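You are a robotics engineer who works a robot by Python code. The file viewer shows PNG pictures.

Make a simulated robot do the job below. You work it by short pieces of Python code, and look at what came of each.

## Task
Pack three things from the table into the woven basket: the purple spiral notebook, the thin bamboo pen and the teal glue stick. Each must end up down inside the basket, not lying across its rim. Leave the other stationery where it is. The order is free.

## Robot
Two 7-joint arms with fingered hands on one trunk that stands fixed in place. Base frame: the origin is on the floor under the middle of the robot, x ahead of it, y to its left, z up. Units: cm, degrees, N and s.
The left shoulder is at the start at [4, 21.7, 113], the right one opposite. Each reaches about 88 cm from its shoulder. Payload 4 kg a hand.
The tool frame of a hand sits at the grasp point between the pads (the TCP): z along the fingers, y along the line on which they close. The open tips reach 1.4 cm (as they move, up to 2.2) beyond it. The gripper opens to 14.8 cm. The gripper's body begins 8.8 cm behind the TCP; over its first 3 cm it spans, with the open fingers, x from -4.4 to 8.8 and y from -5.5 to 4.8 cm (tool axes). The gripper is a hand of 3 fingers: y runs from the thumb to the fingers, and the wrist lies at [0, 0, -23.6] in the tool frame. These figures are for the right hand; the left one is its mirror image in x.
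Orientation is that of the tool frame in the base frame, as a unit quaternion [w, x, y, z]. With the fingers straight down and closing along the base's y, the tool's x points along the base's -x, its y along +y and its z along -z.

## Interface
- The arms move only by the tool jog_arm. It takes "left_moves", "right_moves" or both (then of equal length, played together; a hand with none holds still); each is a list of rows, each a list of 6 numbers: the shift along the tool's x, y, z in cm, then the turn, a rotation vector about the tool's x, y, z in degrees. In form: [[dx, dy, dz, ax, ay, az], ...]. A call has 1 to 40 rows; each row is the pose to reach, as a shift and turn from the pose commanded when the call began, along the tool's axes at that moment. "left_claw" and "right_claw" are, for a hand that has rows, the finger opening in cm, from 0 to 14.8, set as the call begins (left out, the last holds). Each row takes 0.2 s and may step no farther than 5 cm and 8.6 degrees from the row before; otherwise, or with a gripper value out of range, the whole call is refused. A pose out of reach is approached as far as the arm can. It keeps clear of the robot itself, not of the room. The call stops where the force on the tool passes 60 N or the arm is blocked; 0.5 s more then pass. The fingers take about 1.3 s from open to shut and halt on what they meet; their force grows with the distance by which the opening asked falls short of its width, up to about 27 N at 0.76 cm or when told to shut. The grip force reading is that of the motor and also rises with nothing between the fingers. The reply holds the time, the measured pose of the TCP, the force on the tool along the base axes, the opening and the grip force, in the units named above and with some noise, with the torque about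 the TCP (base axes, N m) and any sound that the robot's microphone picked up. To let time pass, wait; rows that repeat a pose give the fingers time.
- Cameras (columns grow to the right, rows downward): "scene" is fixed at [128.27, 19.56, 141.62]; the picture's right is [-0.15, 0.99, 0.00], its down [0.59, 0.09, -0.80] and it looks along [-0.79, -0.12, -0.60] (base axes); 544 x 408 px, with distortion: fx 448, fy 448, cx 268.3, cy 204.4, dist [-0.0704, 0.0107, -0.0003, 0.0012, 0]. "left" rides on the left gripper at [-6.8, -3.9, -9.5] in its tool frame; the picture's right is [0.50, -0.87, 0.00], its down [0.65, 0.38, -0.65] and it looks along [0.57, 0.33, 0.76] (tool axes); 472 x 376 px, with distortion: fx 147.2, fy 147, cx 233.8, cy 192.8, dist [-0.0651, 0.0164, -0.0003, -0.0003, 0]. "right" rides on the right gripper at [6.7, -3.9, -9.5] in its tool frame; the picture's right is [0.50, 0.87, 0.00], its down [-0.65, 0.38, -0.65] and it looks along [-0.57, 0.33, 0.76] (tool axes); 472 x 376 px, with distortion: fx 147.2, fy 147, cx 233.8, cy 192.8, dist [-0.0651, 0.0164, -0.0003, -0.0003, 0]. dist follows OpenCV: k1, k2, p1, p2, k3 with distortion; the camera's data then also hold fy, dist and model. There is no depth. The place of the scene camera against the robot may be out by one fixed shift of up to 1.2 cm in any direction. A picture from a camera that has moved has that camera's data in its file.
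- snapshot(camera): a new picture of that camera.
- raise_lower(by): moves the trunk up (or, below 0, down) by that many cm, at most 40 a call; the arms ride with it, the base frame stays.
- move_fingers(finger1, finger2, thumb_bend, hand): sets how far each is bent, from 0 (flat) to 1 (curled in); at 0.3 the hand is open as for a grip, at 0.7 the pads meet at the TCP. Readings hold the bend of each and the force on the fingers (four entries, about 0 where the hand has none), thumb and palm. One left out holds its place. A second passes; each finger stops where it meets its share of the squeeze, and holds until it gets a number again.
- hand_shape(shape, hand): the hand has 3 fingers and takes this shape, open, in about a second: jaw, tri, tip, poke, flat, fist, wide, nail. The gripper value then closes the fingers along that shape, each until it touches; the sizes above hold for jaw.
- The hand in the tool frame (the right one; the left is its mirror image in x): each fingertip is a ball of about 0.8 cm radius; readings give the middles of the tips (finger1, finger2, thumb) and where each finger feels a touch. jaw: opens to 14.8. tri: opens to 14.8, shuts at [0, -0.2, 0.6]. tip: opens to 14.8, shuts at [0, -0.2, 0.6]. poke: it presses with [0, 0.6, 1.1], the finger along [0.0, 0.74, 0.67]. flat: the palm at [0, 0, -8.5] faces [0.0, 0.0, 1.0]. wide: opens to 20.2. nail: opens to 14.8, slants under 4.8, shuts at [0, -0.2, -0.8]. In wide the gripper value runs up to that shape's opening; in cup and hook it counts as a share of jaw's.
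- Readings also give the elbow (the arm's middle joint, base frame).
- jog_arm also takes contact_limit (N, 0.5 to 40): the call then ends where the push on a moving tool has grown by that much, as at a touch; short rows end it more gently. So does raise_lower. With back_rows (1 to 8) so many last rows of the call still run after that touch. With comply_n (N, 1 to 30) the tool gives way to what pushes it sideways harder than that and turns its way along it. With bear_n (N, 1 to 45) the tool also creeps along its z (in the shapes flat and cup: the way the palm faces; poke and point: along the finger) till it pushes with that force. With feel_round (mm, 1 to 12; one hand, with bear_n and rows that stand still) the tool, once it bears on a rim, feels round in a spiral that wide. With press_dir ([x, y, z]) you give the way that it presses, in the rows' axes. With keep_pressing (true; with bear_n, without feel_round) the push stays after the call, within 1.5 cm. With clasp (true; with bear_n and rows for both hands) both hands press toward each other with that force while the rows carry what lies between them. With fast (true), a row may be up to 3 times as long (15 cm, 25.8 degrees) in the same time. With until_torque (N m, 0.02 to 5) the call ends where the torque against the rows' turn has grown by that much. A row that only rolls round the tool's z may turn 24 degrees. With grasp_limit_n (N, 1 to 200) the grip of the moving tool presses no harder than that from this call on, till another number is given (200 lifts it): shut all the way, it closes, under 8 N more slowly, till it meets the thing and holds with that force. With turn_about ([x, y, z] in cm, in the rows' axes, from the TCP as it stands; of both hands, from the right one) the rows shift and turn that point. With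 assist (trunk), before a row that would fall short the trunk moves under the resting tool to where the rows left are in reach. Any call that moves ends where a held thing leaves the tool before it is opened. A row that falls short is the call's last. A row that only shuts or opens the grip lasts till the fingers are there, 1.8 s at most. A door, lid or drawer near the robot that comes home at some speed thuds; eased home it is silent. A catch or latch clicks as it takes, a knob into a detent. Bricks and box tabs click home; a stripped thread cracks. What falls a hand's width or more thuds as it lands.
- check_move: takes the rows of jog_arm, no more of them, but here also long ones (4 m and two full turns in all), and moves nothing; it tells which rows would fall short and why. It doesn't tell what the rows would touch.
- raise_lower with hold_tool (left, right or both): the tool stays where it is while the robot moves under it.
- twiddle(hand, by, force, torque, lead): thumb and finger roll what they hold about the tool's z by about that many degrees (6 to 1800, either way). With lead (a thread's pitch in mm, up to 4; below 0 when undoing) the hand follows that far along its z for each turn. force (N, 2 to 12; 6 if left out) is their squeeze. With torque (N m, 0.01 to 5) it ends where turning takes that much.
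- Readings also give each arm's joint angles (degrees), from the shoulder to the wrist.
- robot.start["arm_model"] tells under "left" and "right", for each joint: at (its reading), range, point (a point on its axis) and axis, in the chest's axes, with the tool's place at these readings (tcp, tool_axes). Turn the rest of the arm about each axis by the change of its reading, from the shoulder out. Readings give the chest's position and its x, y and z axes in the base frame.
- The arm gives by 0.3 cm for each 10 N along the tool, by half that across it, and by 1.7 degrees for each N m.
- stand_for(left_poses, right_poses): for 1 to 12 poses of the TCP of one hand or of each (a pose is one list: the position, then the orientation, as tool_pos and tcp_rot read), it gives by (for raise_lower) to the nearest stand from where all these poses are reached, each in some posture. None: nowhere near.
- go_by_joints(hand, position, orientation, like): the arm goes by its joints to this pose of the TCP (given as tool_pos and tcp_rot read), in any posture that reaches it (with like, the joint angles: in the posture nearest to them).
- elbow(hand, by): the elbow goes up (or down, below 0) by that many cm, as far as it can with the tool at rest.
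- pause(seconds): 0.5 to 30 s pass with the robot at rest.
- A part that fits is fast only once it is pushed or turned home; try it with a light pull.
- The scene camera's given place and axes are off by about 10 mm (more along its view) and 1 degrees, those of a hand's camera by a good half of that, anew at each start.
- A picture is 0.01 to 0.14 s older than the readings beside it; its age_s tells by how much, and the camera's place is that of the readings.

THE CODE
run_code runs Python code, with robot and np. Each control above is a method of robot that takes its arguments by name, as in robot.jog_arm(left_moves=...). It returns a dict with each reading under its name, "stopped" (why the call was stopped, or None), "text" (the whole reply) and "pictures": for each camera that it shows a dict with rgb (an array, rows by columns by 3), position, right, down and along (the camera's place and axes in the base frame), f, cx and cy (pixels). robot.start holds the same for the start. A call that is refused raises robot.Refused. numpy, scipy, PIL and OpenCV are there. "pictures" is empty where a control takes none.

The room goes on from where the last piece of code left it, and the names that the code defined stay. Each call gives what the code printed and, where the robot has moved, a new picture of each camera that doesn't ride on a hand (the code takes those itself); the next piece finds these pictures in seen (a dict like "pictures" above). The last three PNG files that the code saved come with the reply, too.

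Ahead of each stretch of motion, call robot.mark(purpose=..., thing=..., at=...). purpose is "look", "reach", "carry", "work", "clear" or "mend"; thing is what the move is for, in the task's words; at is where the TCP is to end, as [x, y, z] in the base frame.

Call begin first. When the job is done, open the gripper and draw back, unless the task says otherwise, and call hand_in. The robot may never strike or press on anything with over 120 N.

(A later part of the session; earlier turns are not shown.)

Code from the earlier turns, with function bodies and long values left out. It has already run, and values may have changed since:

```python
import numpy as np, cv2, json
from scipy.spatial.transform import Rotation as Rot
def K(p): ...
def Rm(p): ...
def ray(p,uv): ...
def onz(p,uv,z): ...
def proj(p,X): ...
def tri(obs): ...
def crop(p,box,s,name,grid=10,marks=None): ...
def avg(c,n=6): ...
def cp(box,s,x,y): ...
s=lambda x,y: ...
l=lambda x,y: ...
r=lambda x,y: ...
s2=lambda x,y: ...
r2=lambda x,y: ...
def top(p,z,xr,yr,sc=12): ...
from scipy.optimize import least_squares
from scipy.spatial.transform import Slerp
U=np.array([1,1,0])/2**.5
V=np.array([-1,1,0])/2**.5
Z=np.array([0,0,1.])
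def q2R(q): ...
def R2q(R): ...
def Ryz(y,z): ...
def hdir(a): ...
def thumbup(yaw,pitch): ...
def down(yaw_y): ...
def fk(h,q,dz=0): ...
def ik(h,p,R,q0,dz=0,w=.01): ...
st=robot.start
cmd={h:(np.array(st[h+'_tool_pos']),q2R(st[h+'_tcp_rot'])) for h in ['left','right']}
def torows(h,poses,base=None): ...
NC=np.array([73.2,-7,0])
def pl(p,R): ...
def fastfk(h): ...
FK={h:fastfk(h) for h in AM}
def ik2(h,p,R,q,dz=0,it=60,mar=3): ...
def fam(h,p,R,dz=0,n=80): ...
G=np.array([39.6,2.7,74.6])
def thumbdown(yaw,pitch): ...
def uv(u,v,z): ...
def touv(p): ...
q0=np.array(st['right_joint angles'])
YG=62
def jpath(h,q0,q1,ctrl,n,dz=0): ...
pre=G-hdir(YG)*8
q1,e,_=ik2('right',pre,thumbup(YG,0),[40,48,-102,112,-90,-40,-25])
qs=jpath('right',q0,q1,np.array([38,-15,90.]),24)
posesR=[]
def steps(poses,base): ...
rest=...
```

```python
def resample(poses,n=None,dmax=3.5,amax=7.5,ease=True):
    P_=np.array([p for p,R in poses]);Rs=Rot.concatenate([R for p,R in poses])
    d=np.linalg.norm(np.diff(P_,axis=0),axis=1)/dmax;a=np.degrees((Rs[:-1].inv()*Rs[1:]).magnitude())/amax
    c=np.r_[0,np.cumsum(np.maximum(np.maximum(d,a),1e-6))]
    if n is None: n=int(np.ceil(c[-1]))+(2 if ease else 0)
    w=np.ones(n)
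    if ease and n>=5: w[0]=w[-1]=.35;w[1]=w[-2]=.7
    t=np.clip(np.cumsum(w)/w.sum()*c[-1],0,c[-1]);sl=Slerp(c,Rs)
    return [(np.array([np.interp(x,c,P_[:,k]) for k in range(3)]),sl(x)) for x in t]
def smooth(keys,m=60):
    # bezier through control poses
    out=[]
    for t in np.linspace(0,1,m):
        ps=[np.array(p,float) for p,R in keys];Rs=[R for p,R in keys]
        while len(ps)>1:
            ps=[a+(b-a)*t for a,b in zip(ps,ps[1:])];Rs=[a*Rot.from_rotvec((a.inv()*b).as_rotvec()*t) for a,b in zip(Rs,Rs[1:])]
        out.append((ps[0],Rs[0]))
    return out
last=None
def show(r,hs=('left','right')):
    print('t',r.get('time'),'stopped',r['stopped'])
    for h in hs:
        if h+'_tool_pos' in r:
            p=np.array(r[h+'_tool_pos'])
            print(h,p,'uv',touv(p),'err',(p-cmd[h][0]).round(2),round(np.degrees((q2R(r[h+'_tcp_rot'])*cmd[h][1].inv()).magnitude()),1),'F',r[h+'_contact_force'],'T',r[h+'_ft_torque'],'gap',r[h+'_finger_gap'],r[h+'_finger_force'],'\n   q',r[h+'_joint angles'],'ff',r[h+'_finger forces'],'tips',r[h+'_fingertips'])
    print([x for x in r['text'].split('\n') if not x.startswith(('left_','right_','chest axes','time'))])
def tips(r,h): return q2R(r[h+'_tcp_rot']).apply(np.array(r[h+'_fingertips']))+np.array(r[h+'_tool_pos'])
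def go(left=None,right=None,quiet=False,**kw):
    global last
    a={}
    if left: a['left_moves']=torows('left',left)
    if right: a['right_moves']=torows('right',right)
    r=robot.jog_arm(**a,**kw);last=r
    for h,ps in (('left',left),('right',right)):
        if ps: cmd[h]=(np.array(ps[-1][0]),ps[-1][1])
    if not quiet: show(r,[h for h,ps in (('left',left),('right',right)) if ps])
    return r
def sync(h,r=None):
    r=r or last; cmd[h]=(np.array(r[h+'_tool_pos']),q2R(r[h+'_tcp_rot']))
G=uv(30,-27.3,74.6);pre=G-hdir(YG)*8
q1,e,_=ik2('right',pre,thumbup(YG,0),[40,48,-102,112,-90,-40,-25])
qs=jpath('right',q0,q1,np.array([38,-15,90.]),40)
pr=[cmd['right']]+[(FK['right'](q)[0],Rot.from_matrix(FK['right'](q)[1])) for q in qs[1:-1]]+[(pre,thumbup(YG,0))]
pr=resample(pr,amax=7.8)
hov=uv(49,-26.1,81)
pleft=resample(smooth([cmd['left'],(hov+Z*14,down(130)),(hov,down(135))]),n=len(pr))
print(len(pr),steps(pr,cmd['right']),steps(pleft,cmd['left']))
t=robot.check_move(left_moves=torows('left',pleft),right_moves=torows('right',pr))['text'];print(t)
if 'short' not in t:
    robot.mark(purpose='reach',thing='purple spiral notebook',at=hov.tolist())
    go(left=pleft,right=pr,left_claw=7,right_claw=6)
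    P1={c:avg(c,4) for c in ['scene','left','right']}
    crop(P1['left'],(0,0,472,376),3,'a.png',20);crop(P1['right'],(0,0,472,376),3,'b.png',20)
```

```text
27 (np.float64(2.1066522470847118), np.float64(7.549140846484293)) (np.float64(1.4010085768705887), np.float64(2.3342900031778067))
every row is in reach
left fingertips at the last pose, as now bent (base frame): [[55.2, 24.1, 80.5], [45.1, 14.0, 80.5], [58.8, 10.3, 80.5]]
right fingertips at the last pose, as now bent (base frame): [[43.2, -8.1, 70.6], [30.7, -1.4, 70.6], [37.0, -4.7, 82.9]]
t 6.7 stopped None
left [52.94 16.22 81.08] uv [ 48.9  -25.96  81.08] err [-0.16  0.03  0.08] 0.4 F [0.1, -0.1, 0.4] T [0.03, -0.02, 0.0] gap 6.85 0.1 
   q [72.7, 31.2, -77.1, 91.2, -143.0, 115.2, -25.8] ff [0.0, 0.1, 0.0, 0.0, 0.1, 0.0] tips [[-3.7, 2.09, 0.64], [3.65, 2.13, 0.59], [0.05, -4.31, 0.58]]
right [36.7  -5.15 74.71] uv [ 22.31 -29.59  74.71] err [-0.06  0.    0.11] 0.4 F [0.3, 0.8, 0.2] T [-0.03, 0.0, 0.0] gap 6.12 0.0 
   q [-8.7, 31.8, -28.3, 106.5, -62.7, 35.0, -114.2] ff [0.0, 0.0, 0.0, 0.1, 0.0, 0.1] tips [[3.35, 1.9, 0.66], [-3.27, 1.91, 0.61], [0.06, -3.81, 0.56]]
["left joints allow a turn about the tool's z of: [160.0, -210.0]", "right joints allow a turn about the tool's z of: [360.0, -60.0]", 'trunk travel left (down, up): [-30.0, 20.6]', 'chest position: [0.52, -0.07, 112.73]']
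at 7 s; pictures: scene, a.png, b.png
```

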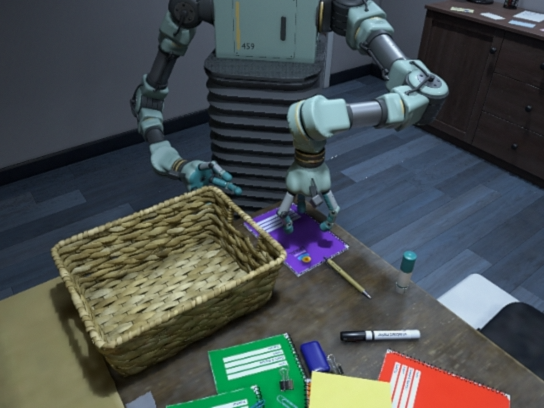

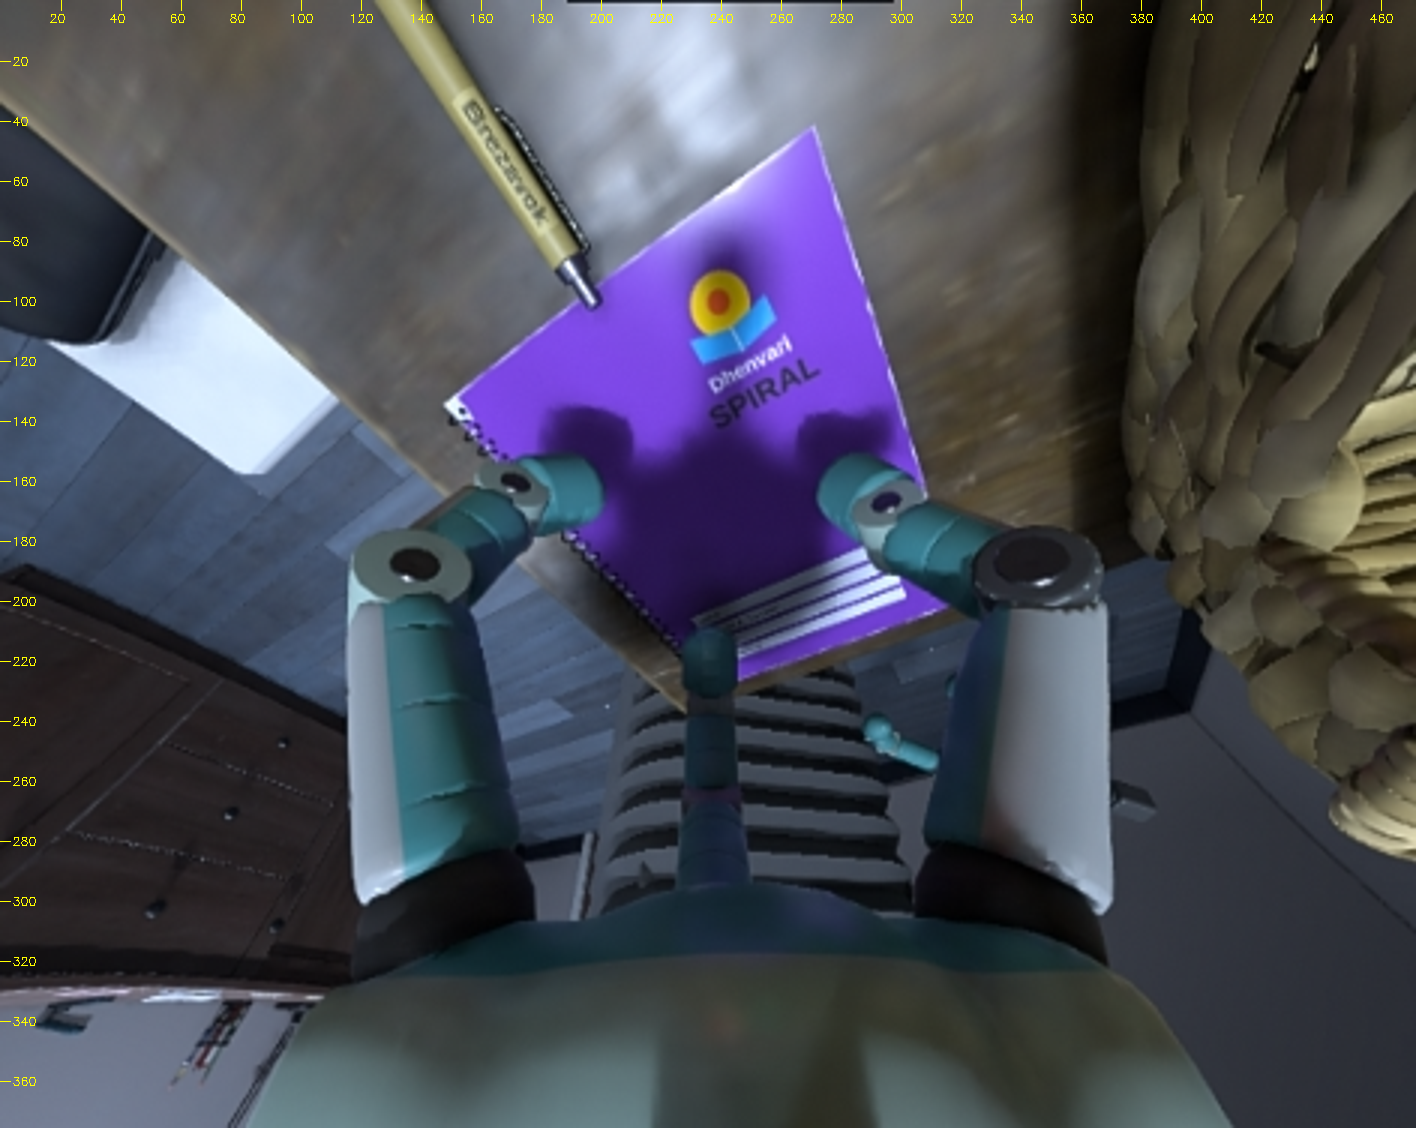

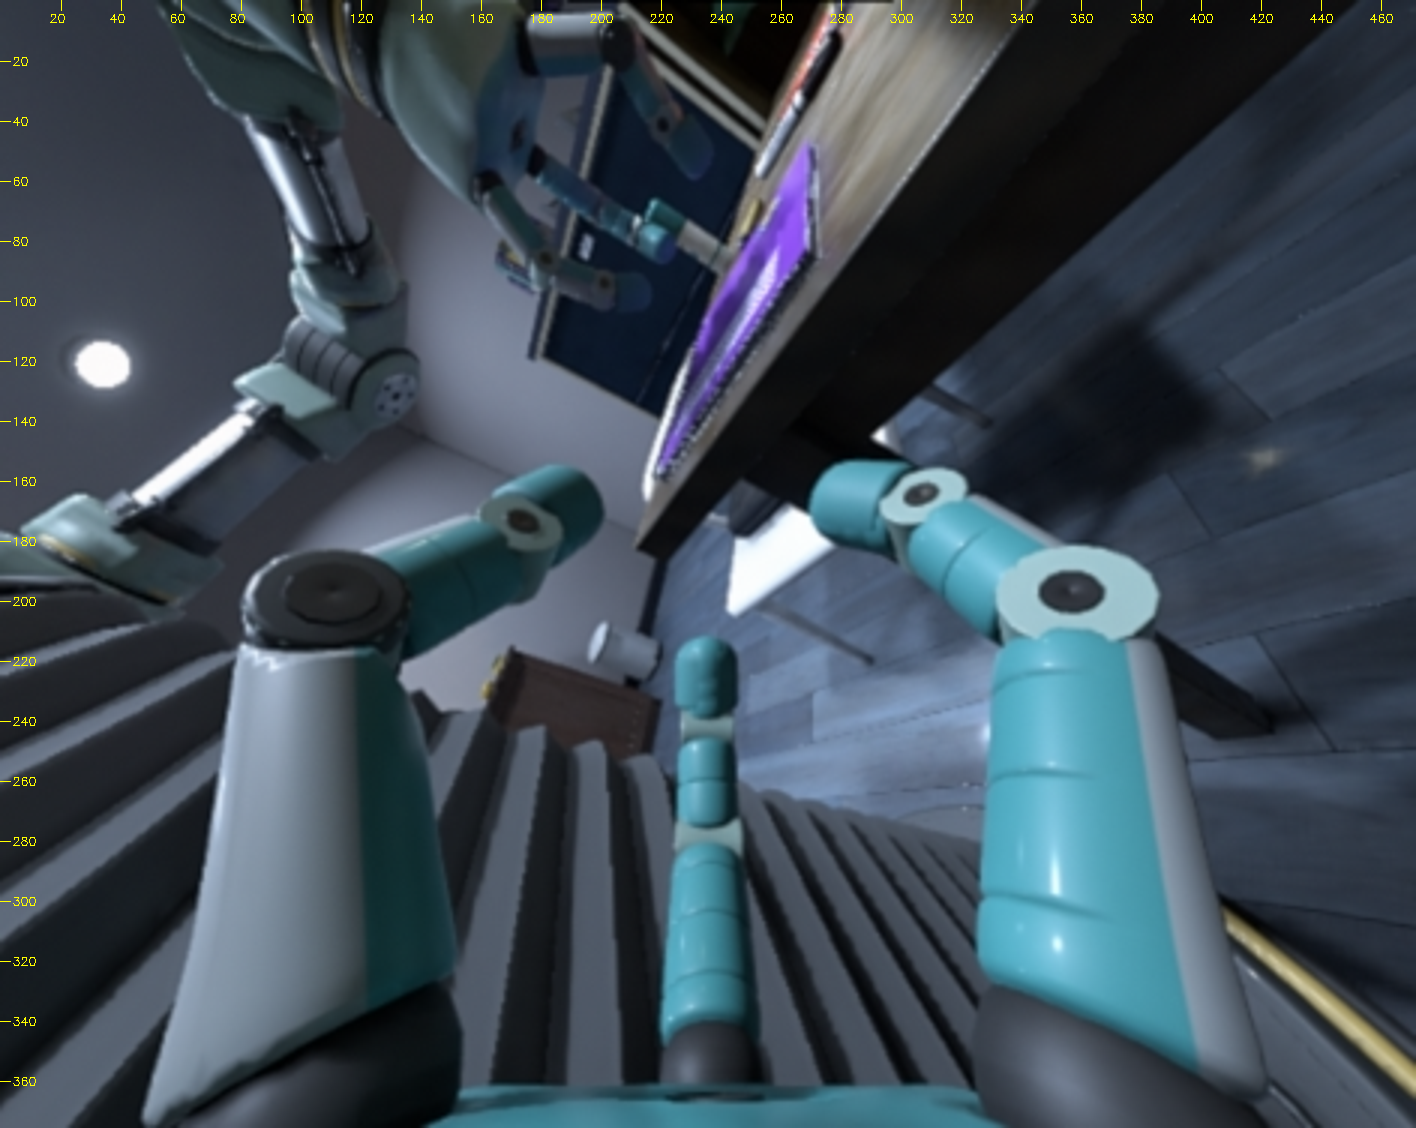

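```python
L1,R1=P1['left'],P1['right']
l1=lambda x,y:(L1,cp((0,0),3,x,y)); r1=lambda x,y:(R1,cp((0,0),3,x,y))
for k,v in {'B':[l1(443,404),pts_B] if False else [l1(443,404),l(711,273),r(758,745)],'C':[l1(814,125),r(422,816),r1(812,144)],'logo':[l1(718,301),r(518,748),s(611,633)],'D':[r(386,335),r1(812,255)],'A':[l(1207,461),r1(658,472)],'tc':[l(1201,582),r1(637,546)]}.items():
    X,e=tri(v);print(k,X,touv(X),e)
for k,xy in {'B':(443,404),'C':(814,125),'click':(595,305),'barrel':(565,258),'far':(388,0)}.items(): print(k,touv(onz(L1,cp((0,0),3,*xy),75.1 if k in 'BC' else 75.3)))
rest=[(G,thumbup(YG,0)),(G+[0,-1,8],thumbup(YG-3,0)),(G+[5,-2,18],thumbup(45,0)),(np.array([56,-4,98.]),thumbup(15,10)),(NC+V*5+Z*98,thumbup(-28,28)),(NC+V*3+Z*88,thumbup(-28,40)),(NC+V*7+Z*80,thumbup(-28,60))]
print(robot.check_move(right_moves=torows('right',rest))['text'])
crop(R1,(190,20,310,200),8,'a.png')
```

```text
B [52.84 26.2  75.15] [ 55.89 -18.84  75.15] [0.6  0.05 0.59]
C [63.3  16.13 74.45] [ 56.17 -33.35  74.45] [0.37 0.53 0.38]
logo [58.52 17.23 75.18] [ 53.56 -29.2   75.18] [0.06 0.34 0.31]
D [48.81  1.73 74.14] [ 35.74 -33.29  74.14] [0.26 0.26]
A [38.61 11.66 74.57] [ 35.55 -19.06  74.57] [0.25 0.25]
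tc [33.85 12.51 73.57] [ 32.78 -15.09  73.57] [0.02 0.02]
B [ 55.8  -19.52  75.1 ]
C [ 55.8  -33.21  75.1 ]
click [ 55.4  -26.04  75.3 ]
barrel [ 56.78 -26.05  75.3 ]
far [ 62.24 -25.85  75.3 ]
every row is in reach
right fingertips at the last pose, as now bent (base frame): [[65.4, -4.5, 78.7], [68.5, 1.3, 78.7], [71.3, -3.9, 81.5]]
at 7 s; pictures: scene, a.png
```

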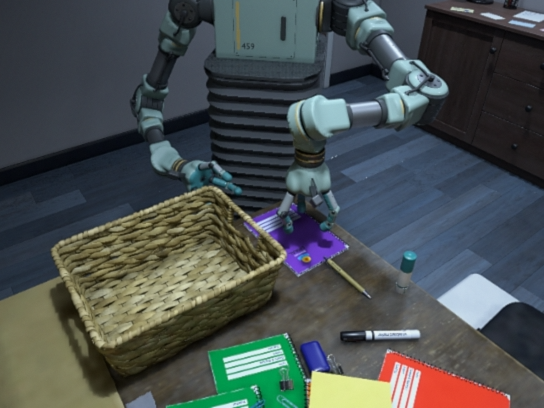

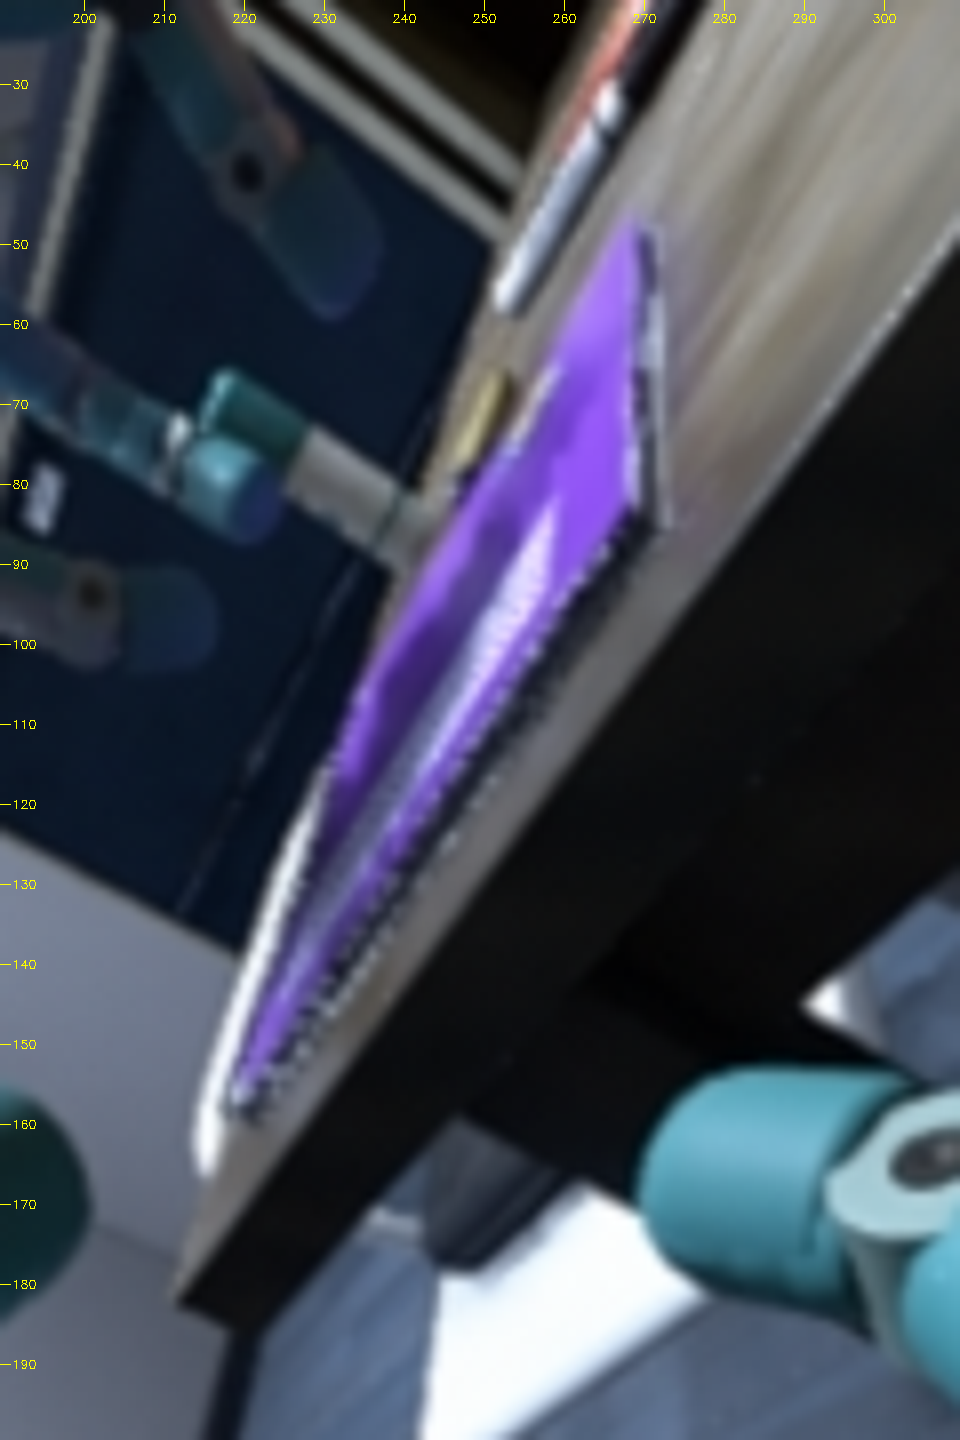

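```python
robot.mark(purpose='reach',thing='purple spiral notebook',at=uv(49,-26.1,76).tolist())
rr=go(left=[(uv(49,-26.1,z),down(135)) for z in [80,79,78,77.3,76.9,76.6,76.3,76.0,75.7,75.4,75.1]],contact_limit=2.5)
print(tips(rr,'left').round(2))
```

```text
t 9.8 stopped stopped in row 10 (left hand): the force on the tool changed by as much as was asked; the commanded pose now lies on the row's line, as far along as the tool got
left [52.97 16.11 76.27] uv [ 48.85 -26.06  76.27] err [-0.13 -0.08  1.17] 0.5 F [-0.9, 0.0, 1.7] T [0.0, 0.0, 0.02] gap 6.89 0.1 
   q [68.0, 30.3, -77.8, 88.3, -144.4, 109.8, -24.8] ff [0.7, 0.5, 0.1, 0.0, 0.0, 0.1] tips [[-3.74, 2.19, 0.59], [3.77, 2.19, 0.66], [0.05, -4.31, 0.58]]
["left joints allow a turn about the tool's z of: [160.0, -210.0]", 'trunk travel left (down, up): [-29.8, 20.8]', 'chest position: [0.52, -0.07, 112.72]', "stopped in row 10 (left hand): the force on the tool changed by as much as was asked; the commanded pose now lies on the row's line, as far along as the tool got"]
[[54.09 20.3  75.7 ]
 [48.75 15.02 75.62]
 [55.96 13.01 75.66]]
at 10 s; pictures: scene
```

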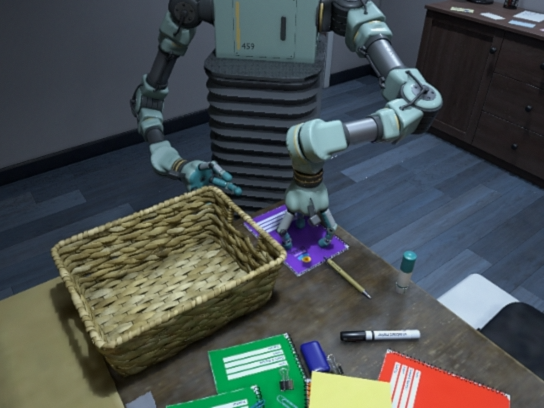

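```python
sync('left');p0,R0=cmd['left']
robot.mark(purpose='work',thing='purple spiral notebook',at=(p0-U*9).tolist())
ds=[0,0,.3,.8,1.6,2.6,3.7,4.8,5.9,6.9,7.8,8.5,9]
rr=go(left=[(p0-U*d,R0) for d in ds],bear_n=5)
print(tips(rr,'left').round(2))
P2={c:avg(c,4) for c in ['scene','left','right']}
crop(P2['left'],(0,0,472,376),3,'a.png',20);crop(P2['right'],(0,0,472,376),3,'b.png',20);crop(P2['scene'],(180,140,430,320),6,'c.png')
```

```text
t 13.2 stopped None
left [46.72  9.81 76.39] uv [ 39.97 -26.1   76.39] err [0.11 0.06 0.12] 0.2 F [1.1, 1.3, 4.5] T [-0.04, 0.06, 0.0] gap 7.05 0.1 
   q [66.4, 26.6, -80.0, 101.2, -148.7, 114.3, -10.9] ff [0.0, 3.0, 0.0, 0.0, 1.5, 0.1] tips [[-3.73, 2.07, 0.63], [3.87, 2.12, 0.55], [0.05, -4.31, 0.58]]
["left joints allow a turn about the tool's z of: [180.0, -190.0]", 'trunk travel left (down, up): [-29.8, 20.8]', 'chest position: [0.47, -0.09, 112.73]']
[[47.92 13.91 75.78]
 [42.47  8.61 75.84]
 [49.71  6.71 75.79]]
at 13 s; pictures: scene, a.png, b.png, c.png
```

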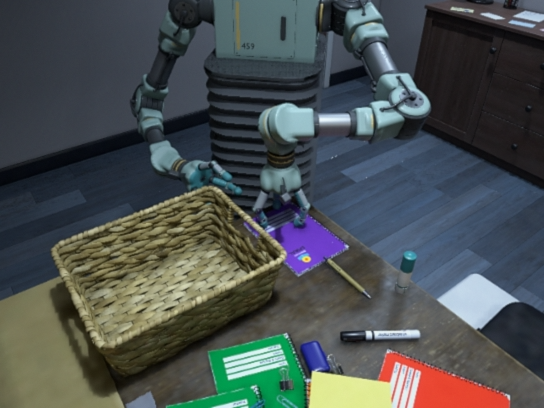

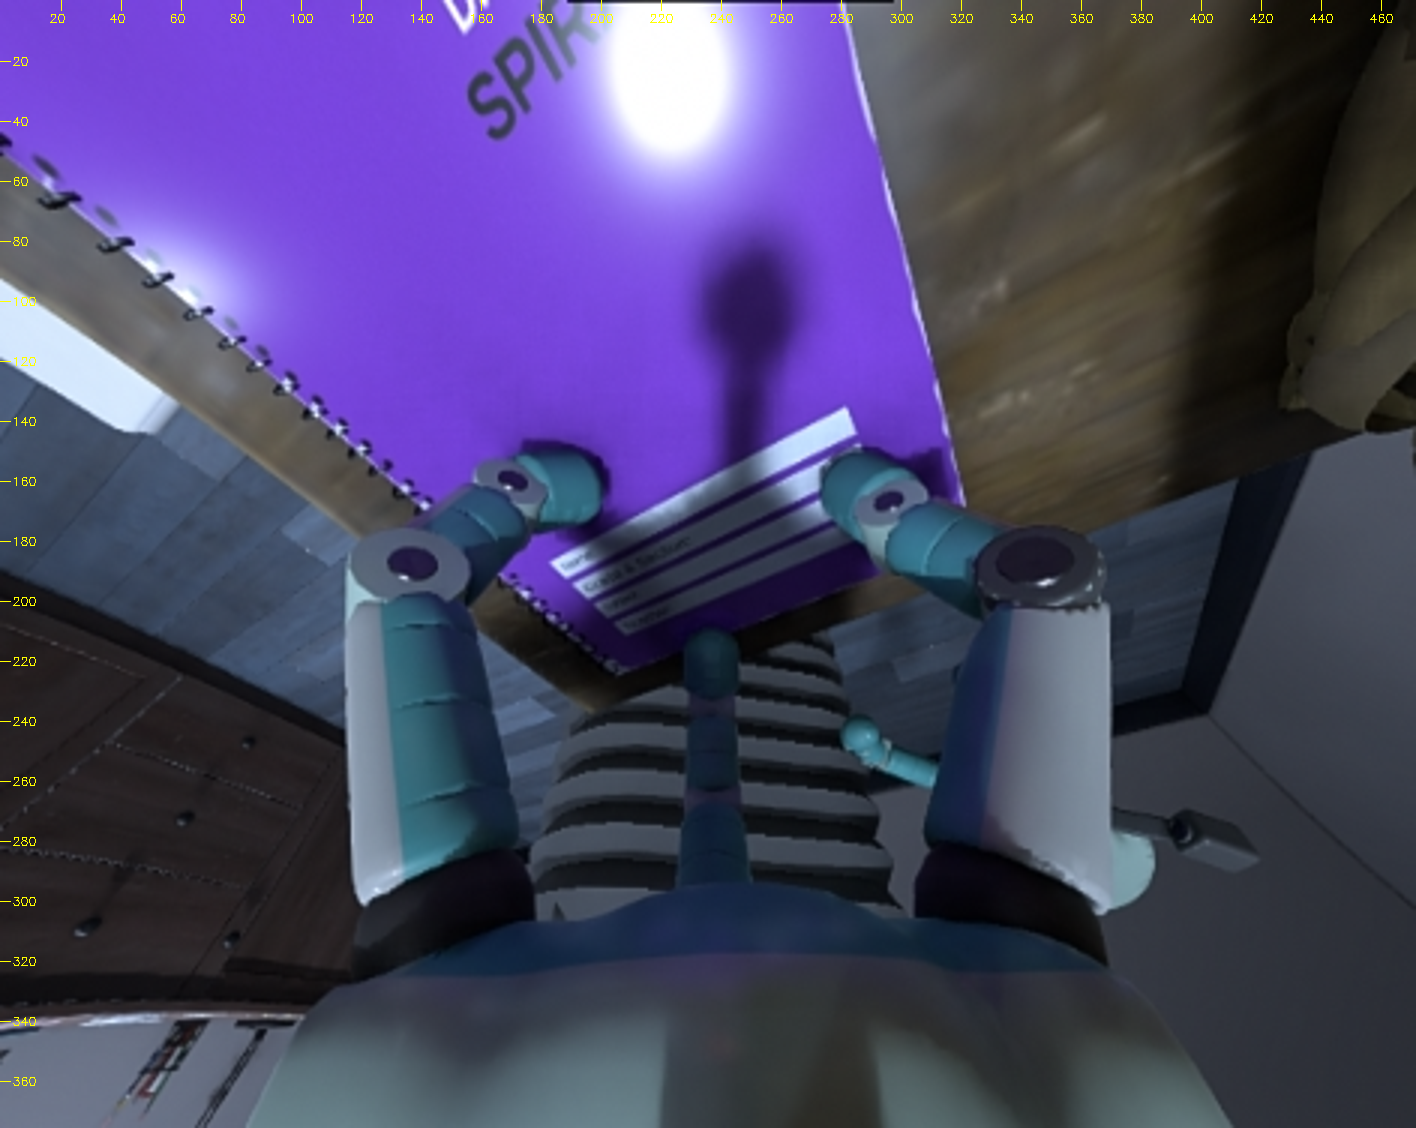

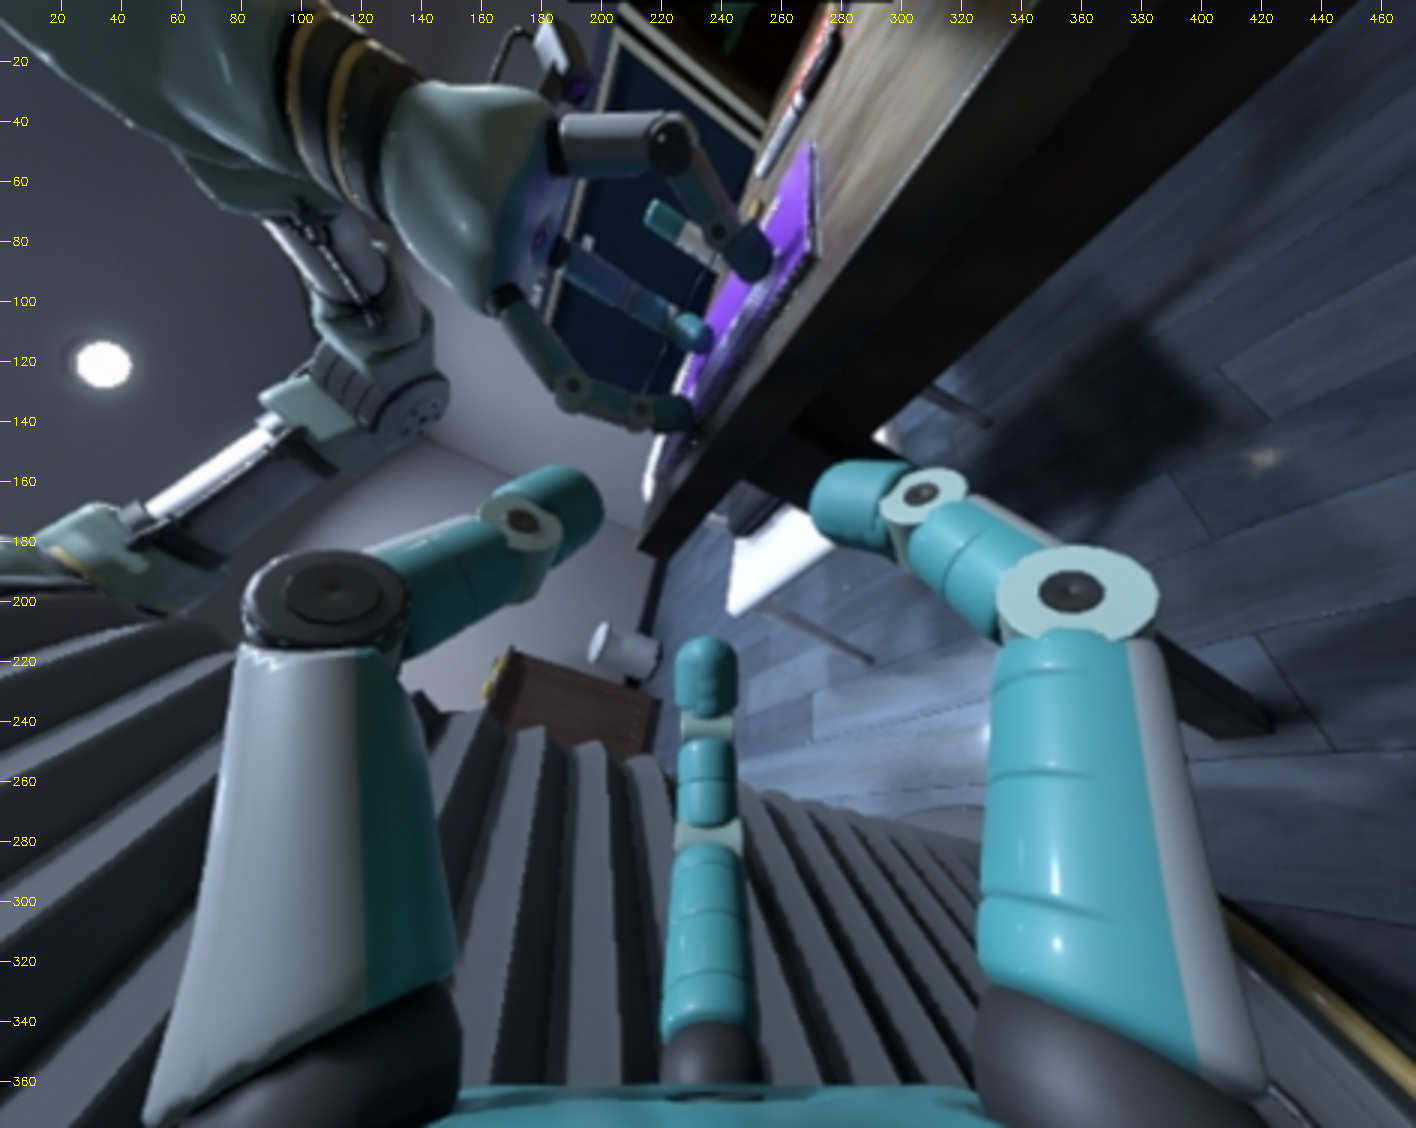

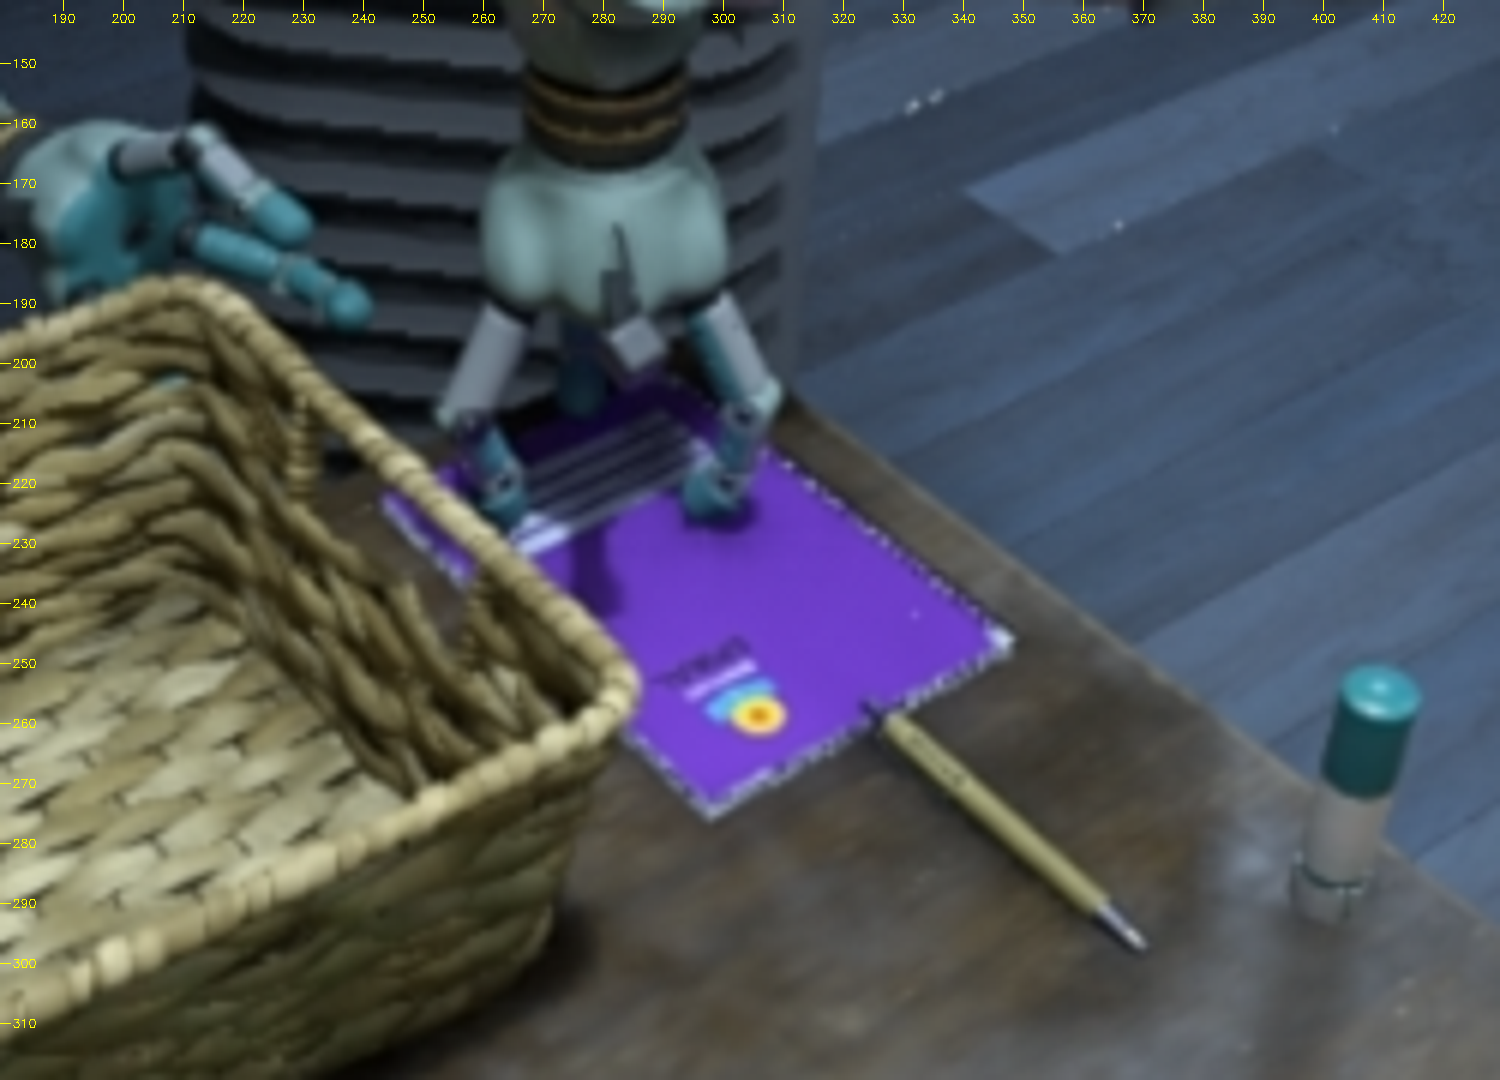

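```python
sync('left');p0,R0=cmd['left']
Rp=Rot.from_rotvec(V*np.radians(13))*down(165)
print('z axis uv',touv(Rp.as_matrix()[:,2]))
tl=np.array([[-3.72,2.13,.6],[3.72,2.13,.6],[0,-4.3,.6]])
off=Rp.apply(tl);print([touv(o) for o in off])
mid=(off[0]+off[2])/2
Tp=lambda u,z:uv(u,-26.1,z)-mid
pa=resample(smooth([cmd['left'],(p0+Z*4,R0),(Tp(57,82),Rp),(Tp(58,79.5),Rp),(Tp(58,76.6),Rp)]),dmax=2.2)
print(len(pa),min((R.apply(tl)+p)[:,2].min() for p,R in pa[1:]))
t=robot.check_move(left_moves=torows('left',pa+[(Tp(58,75),Rp),(Tp(48,75),Rp)]))['text'];print(t)
if 'short' not in t and off[1,2]>off[0,2]+1:
    robot.mark(purpose='mend',thing='purple spiral notebook',at=Tp(58,75.1).tolist())
    go(left=pa)
    rr=go(left=[(Tp(58,z),Rp) for z in [76.1,75.7,75.4,75.2,75,74.8,74.6,74.4,74.2]],contact_limit=2)
    print([touv(x) for x in tips(rr,'left')])
    P3={c:avg(c,4) for c in ['scene','left','right']}
    crop(P3['left'],(0,0,472,376),3,'a.png',20);crop(P3['right'],(170,0,330,200),6,'b.png',20);crop(P3['scene'],(180,140,430,320),6,'c.png')
```

```text
z axis uv [-0.22 -0.   -0.97]
[array([ 1.97,  3.7 , -1.07]), array([-4.31, -0.02,  0.38]), array([ 1.96, -3.72, -1.07])]
11 76.59925603039179
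every row is in reach
left fingertips at the last pose, as now bent (base frame): [[49.7, 18.1, 74.6], [48.0, 10.9, 76.1], [55.0, 12.9, 74.6]]
t 16.0 stopped None
left [57.97 21.27 77.29] uv [ 56.03 -25.95  77.29] err [-0.1   0.09 -0.38] 0.5 F [0.2, -0.5, 0.7] T [0.0, 0.01, -0.03] gap 6.94 0.2 
   q [70.8, 28.4, -73.3, 60.4, -131.5, 111.0, -21.1] ff [0.0, 0.0, 0.1, 0.0, 0.0, 0.0] tips [[-3.72, 2.18, 0.63], [3.68, 2.11, 0.55], [0.05, -4.31, 0.58]]
["left joints allow a turn about the tool's z of: [150.0, -210.0]", 'trunk travel left (down, up): [-29.8, 20.8]', 'chest position: [0.48, -0.05, 112.57]']
t 17.6 stopped stopped in row 5 (left hand): the force on the tool changed by as much as was asked; the commanded pose now lies on the row's line, as far along as the tool got
left [58.02 21.26 76.07] uv [ 56.06 -25.99  76.07] err [-0.05  0.08  0.8 ] 0.4 F [-0.2, 0.7, 0.4] T [0.01, -0.01, -0.03] gap 6.95 0.2 
   q [69.9, 27.9, -73.3, 59.4, -131.5, 109.6, -21.1] ff [0.1, 0.0, 0.0, 0.0, 0.1, 0.0] tips [[-3.72, 2.18, 0.63], [3.68, 2.11, 0.55], [0.05, -4.31, 0.58]]
["left joints allow a turn about the tool's z of: [150.0, -210.0]", 'trunk travel left (down, up): [-29.7, 20.9]', 'chest position: [0.49, -0.05, 112.57]', "stopped in row 5 (left hand): the force on the tool changed by as much as was asked; the commanded pose now lies on the row's line, as far along as the tool got"]
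[array([ 57.98, -22.24,  74.96]), array([ 51.8 , -26.02,  76.51]), array([ 58.  , -29.75,  75.04])]
at 18 s; pictures: scene, a.png, b.png, c.png
```

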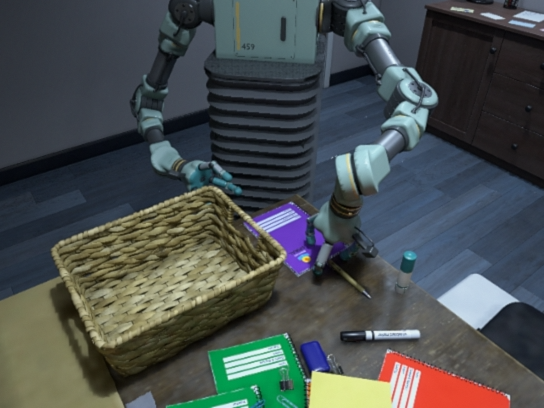

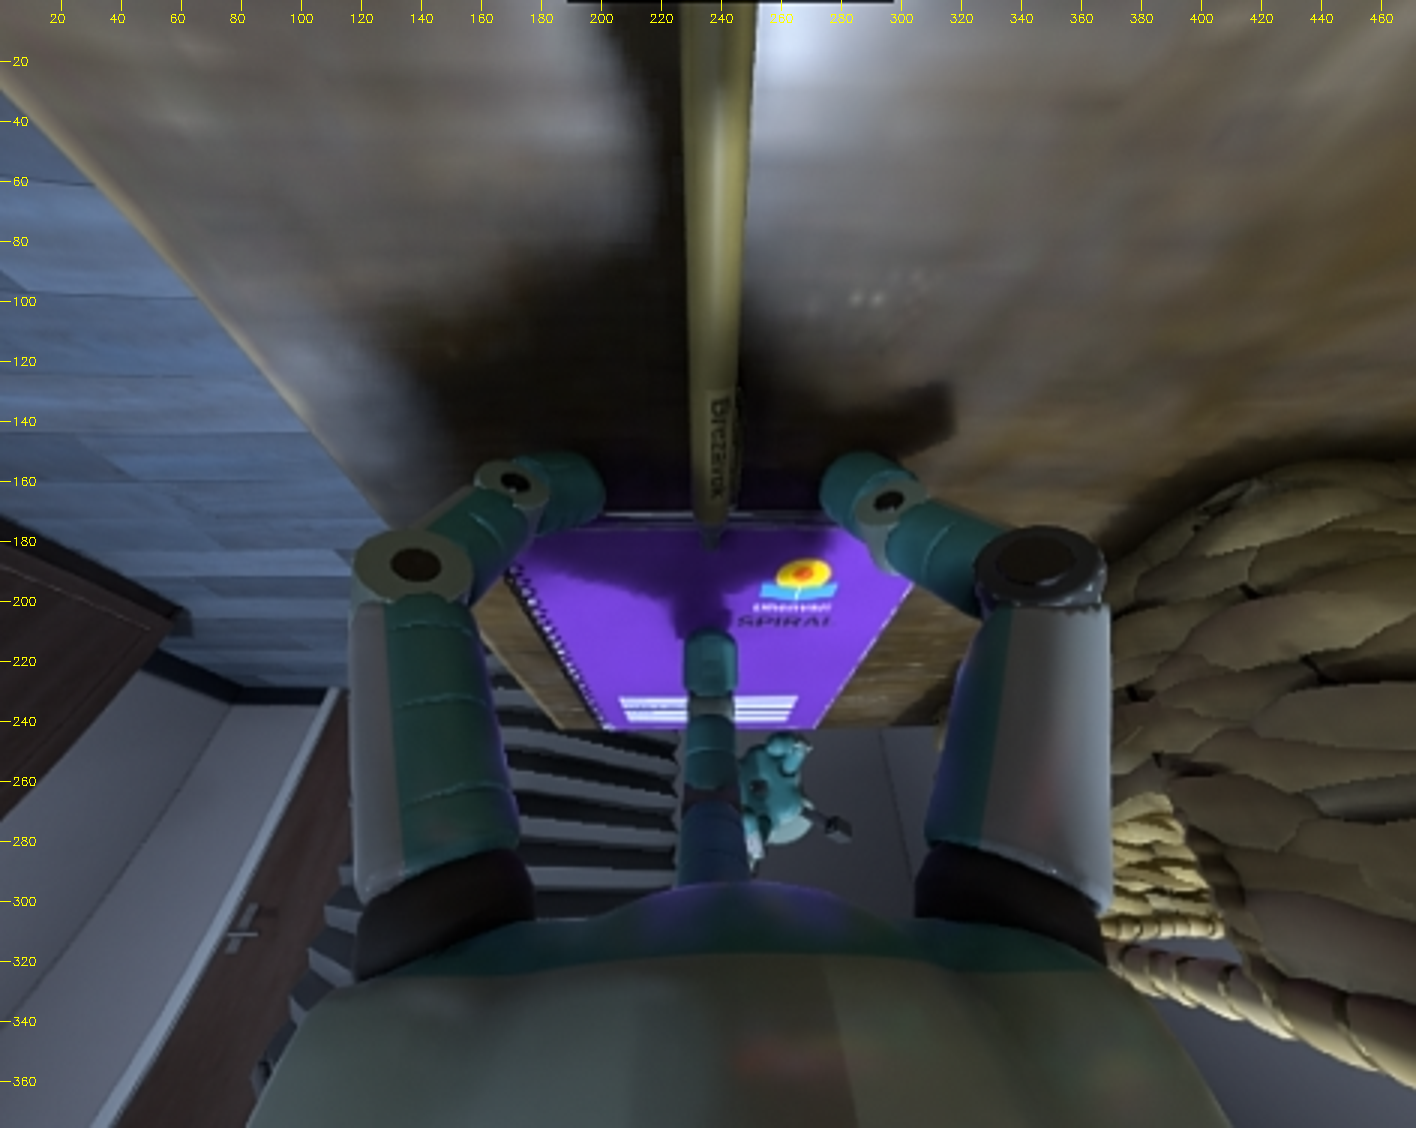

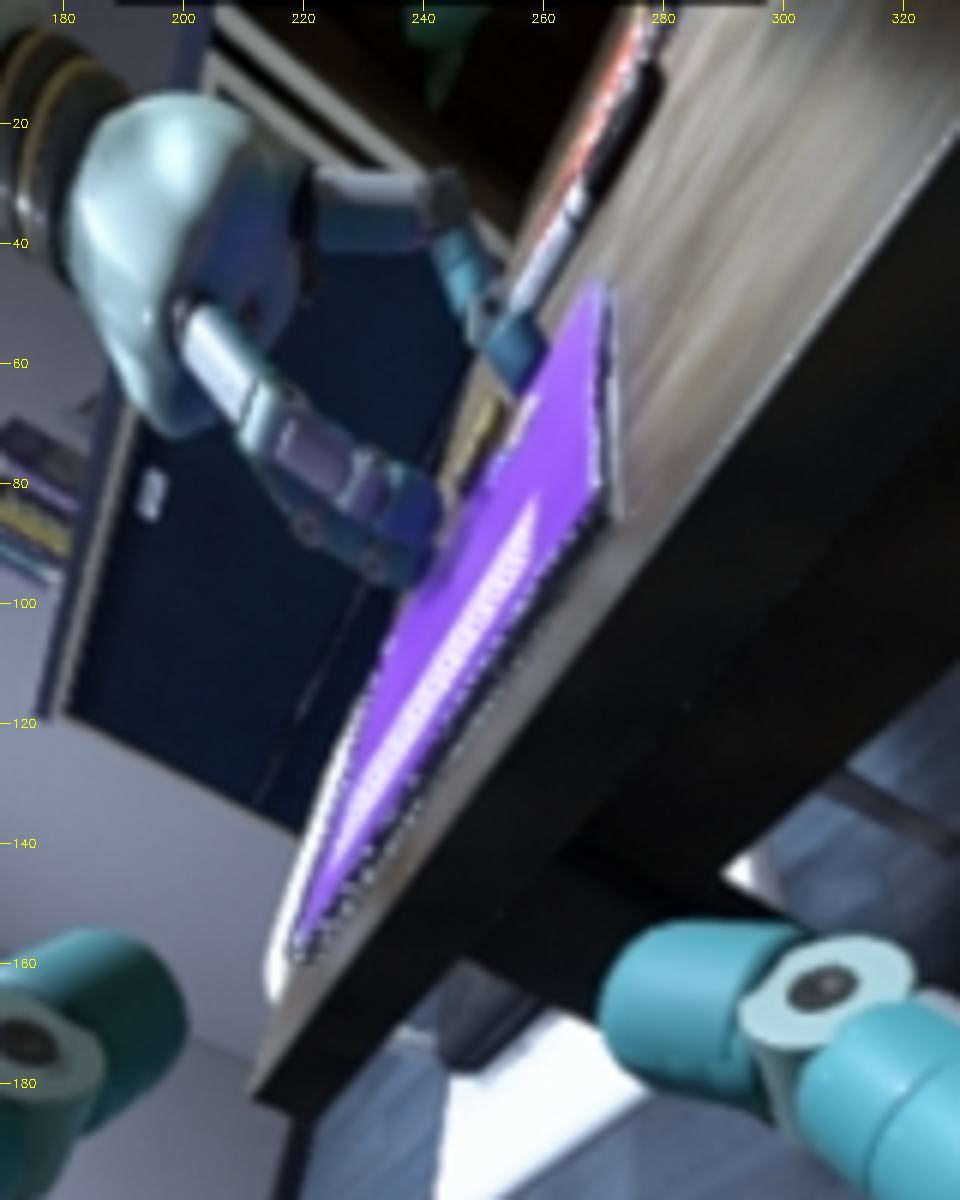

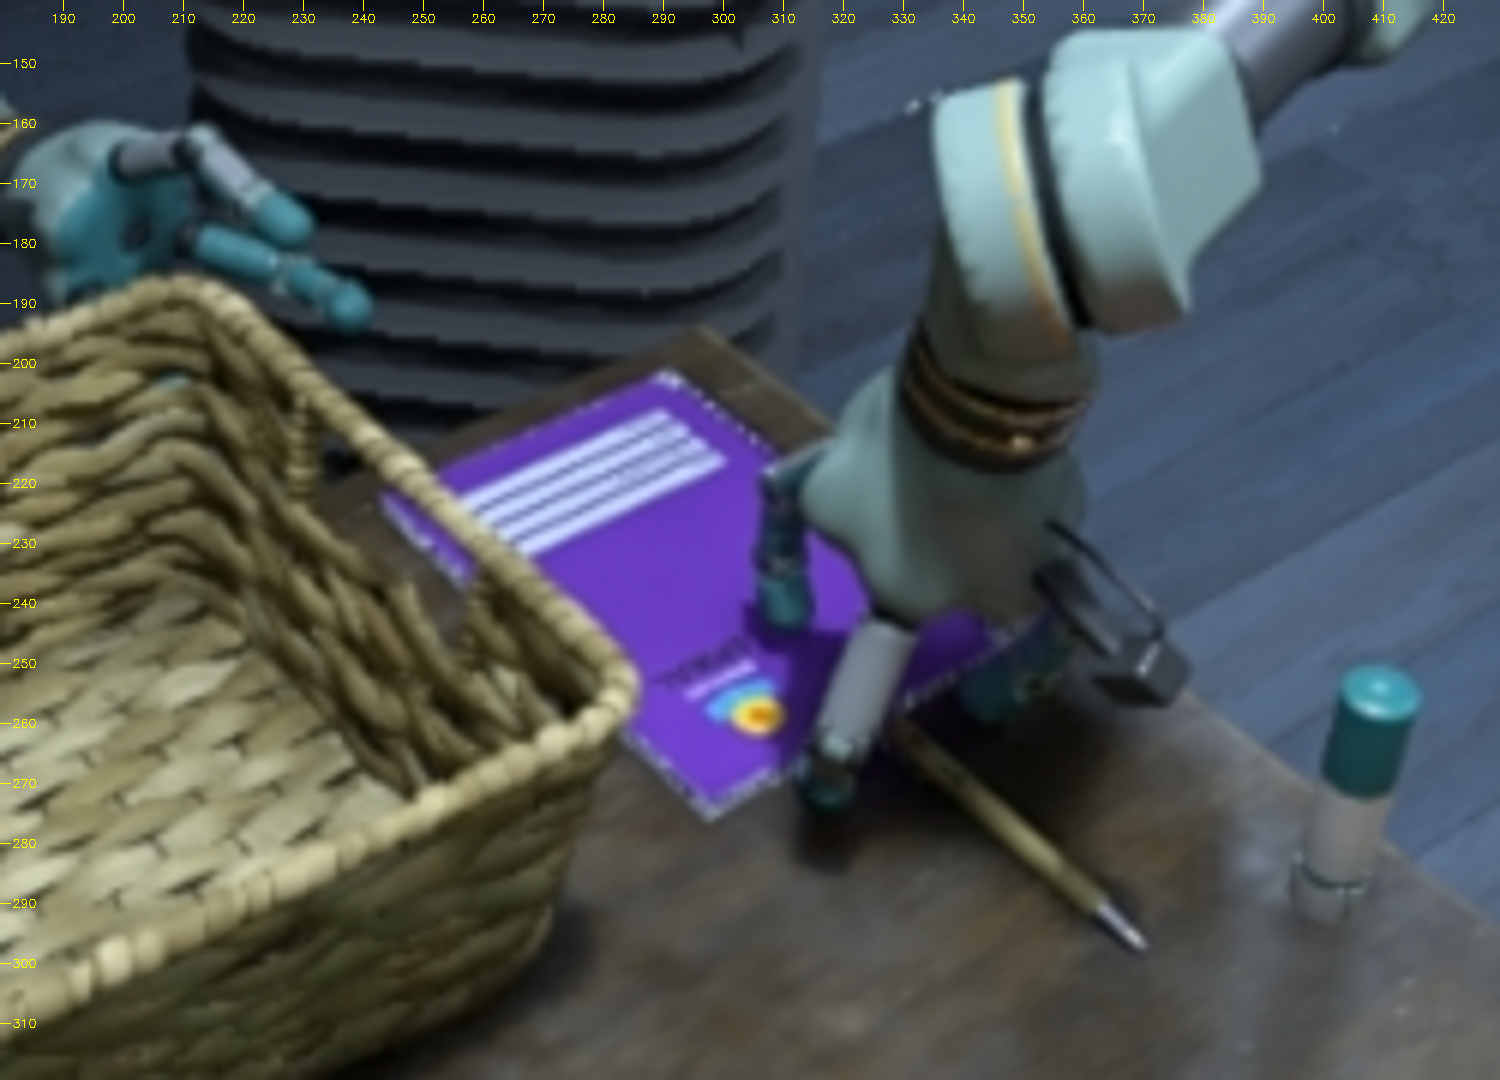

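```python
sync('left');p0,R0=cmd['left']
robot.mark(purpose='work',thing='purple spiral notebook',at=(p0-U*10).tolist())
ds=[.2,.5,.9,1.4,2,2.8,3.7,4.6,5.5,6.4,7.3,8.2,9,9.6,10]
rr=go(left=[(p0-U*d,R0) for d in ds],bear_n=2.5,press_dir=R0.inv().apply(-Z).tolist())
print([touv(x) for x in tips(rr,'left')])
P3={c:avg(c,4) for c in ['scene','left','right']}
crop(P3['left'],(0,0,472,376),3,'a.png',20);crop(P3['right'],(0,0,472,376),3,'b.png',20);crop(P3['scene'],(180,140,430,320),6,'c.png')
```

```text
t 21.3 stopped None
left [50.94 14.18 75.97] uv [ 46.05 -25.99  75.97] err [-0.01 -0.01 -0.1 ] 0.1 F [2.4, 0.5, 1.9] T [0.01, -0.09, 0.02] gap 6.97 0.1 
   q [64.7, 30.1, -72.0, 83.8, -134.8, 110.2, -0.2] ff [0.6, 0.1, 0.1, 0.0, 1.8, 0.0] tips [[-3.68, 2.23, 0.5], [3.68, 2.11, 0.55], [0.05, -4.31, 0.58]]
["left joints allow a turn about the tool's z of: [180.0, -190.0]", 'trunk travel left (down, up): [-29.7, 20.9]', 'chest position: [0.45, -0.06, 112.57]']
[array([ 47.94, -22.22,  75.  ]), array([ 41.79, -26.02,  76.4 ]), array([ 47.99, -29.75,  74.94])]
at 21 s; pictures: scene, a.png, b.png, c.png
```

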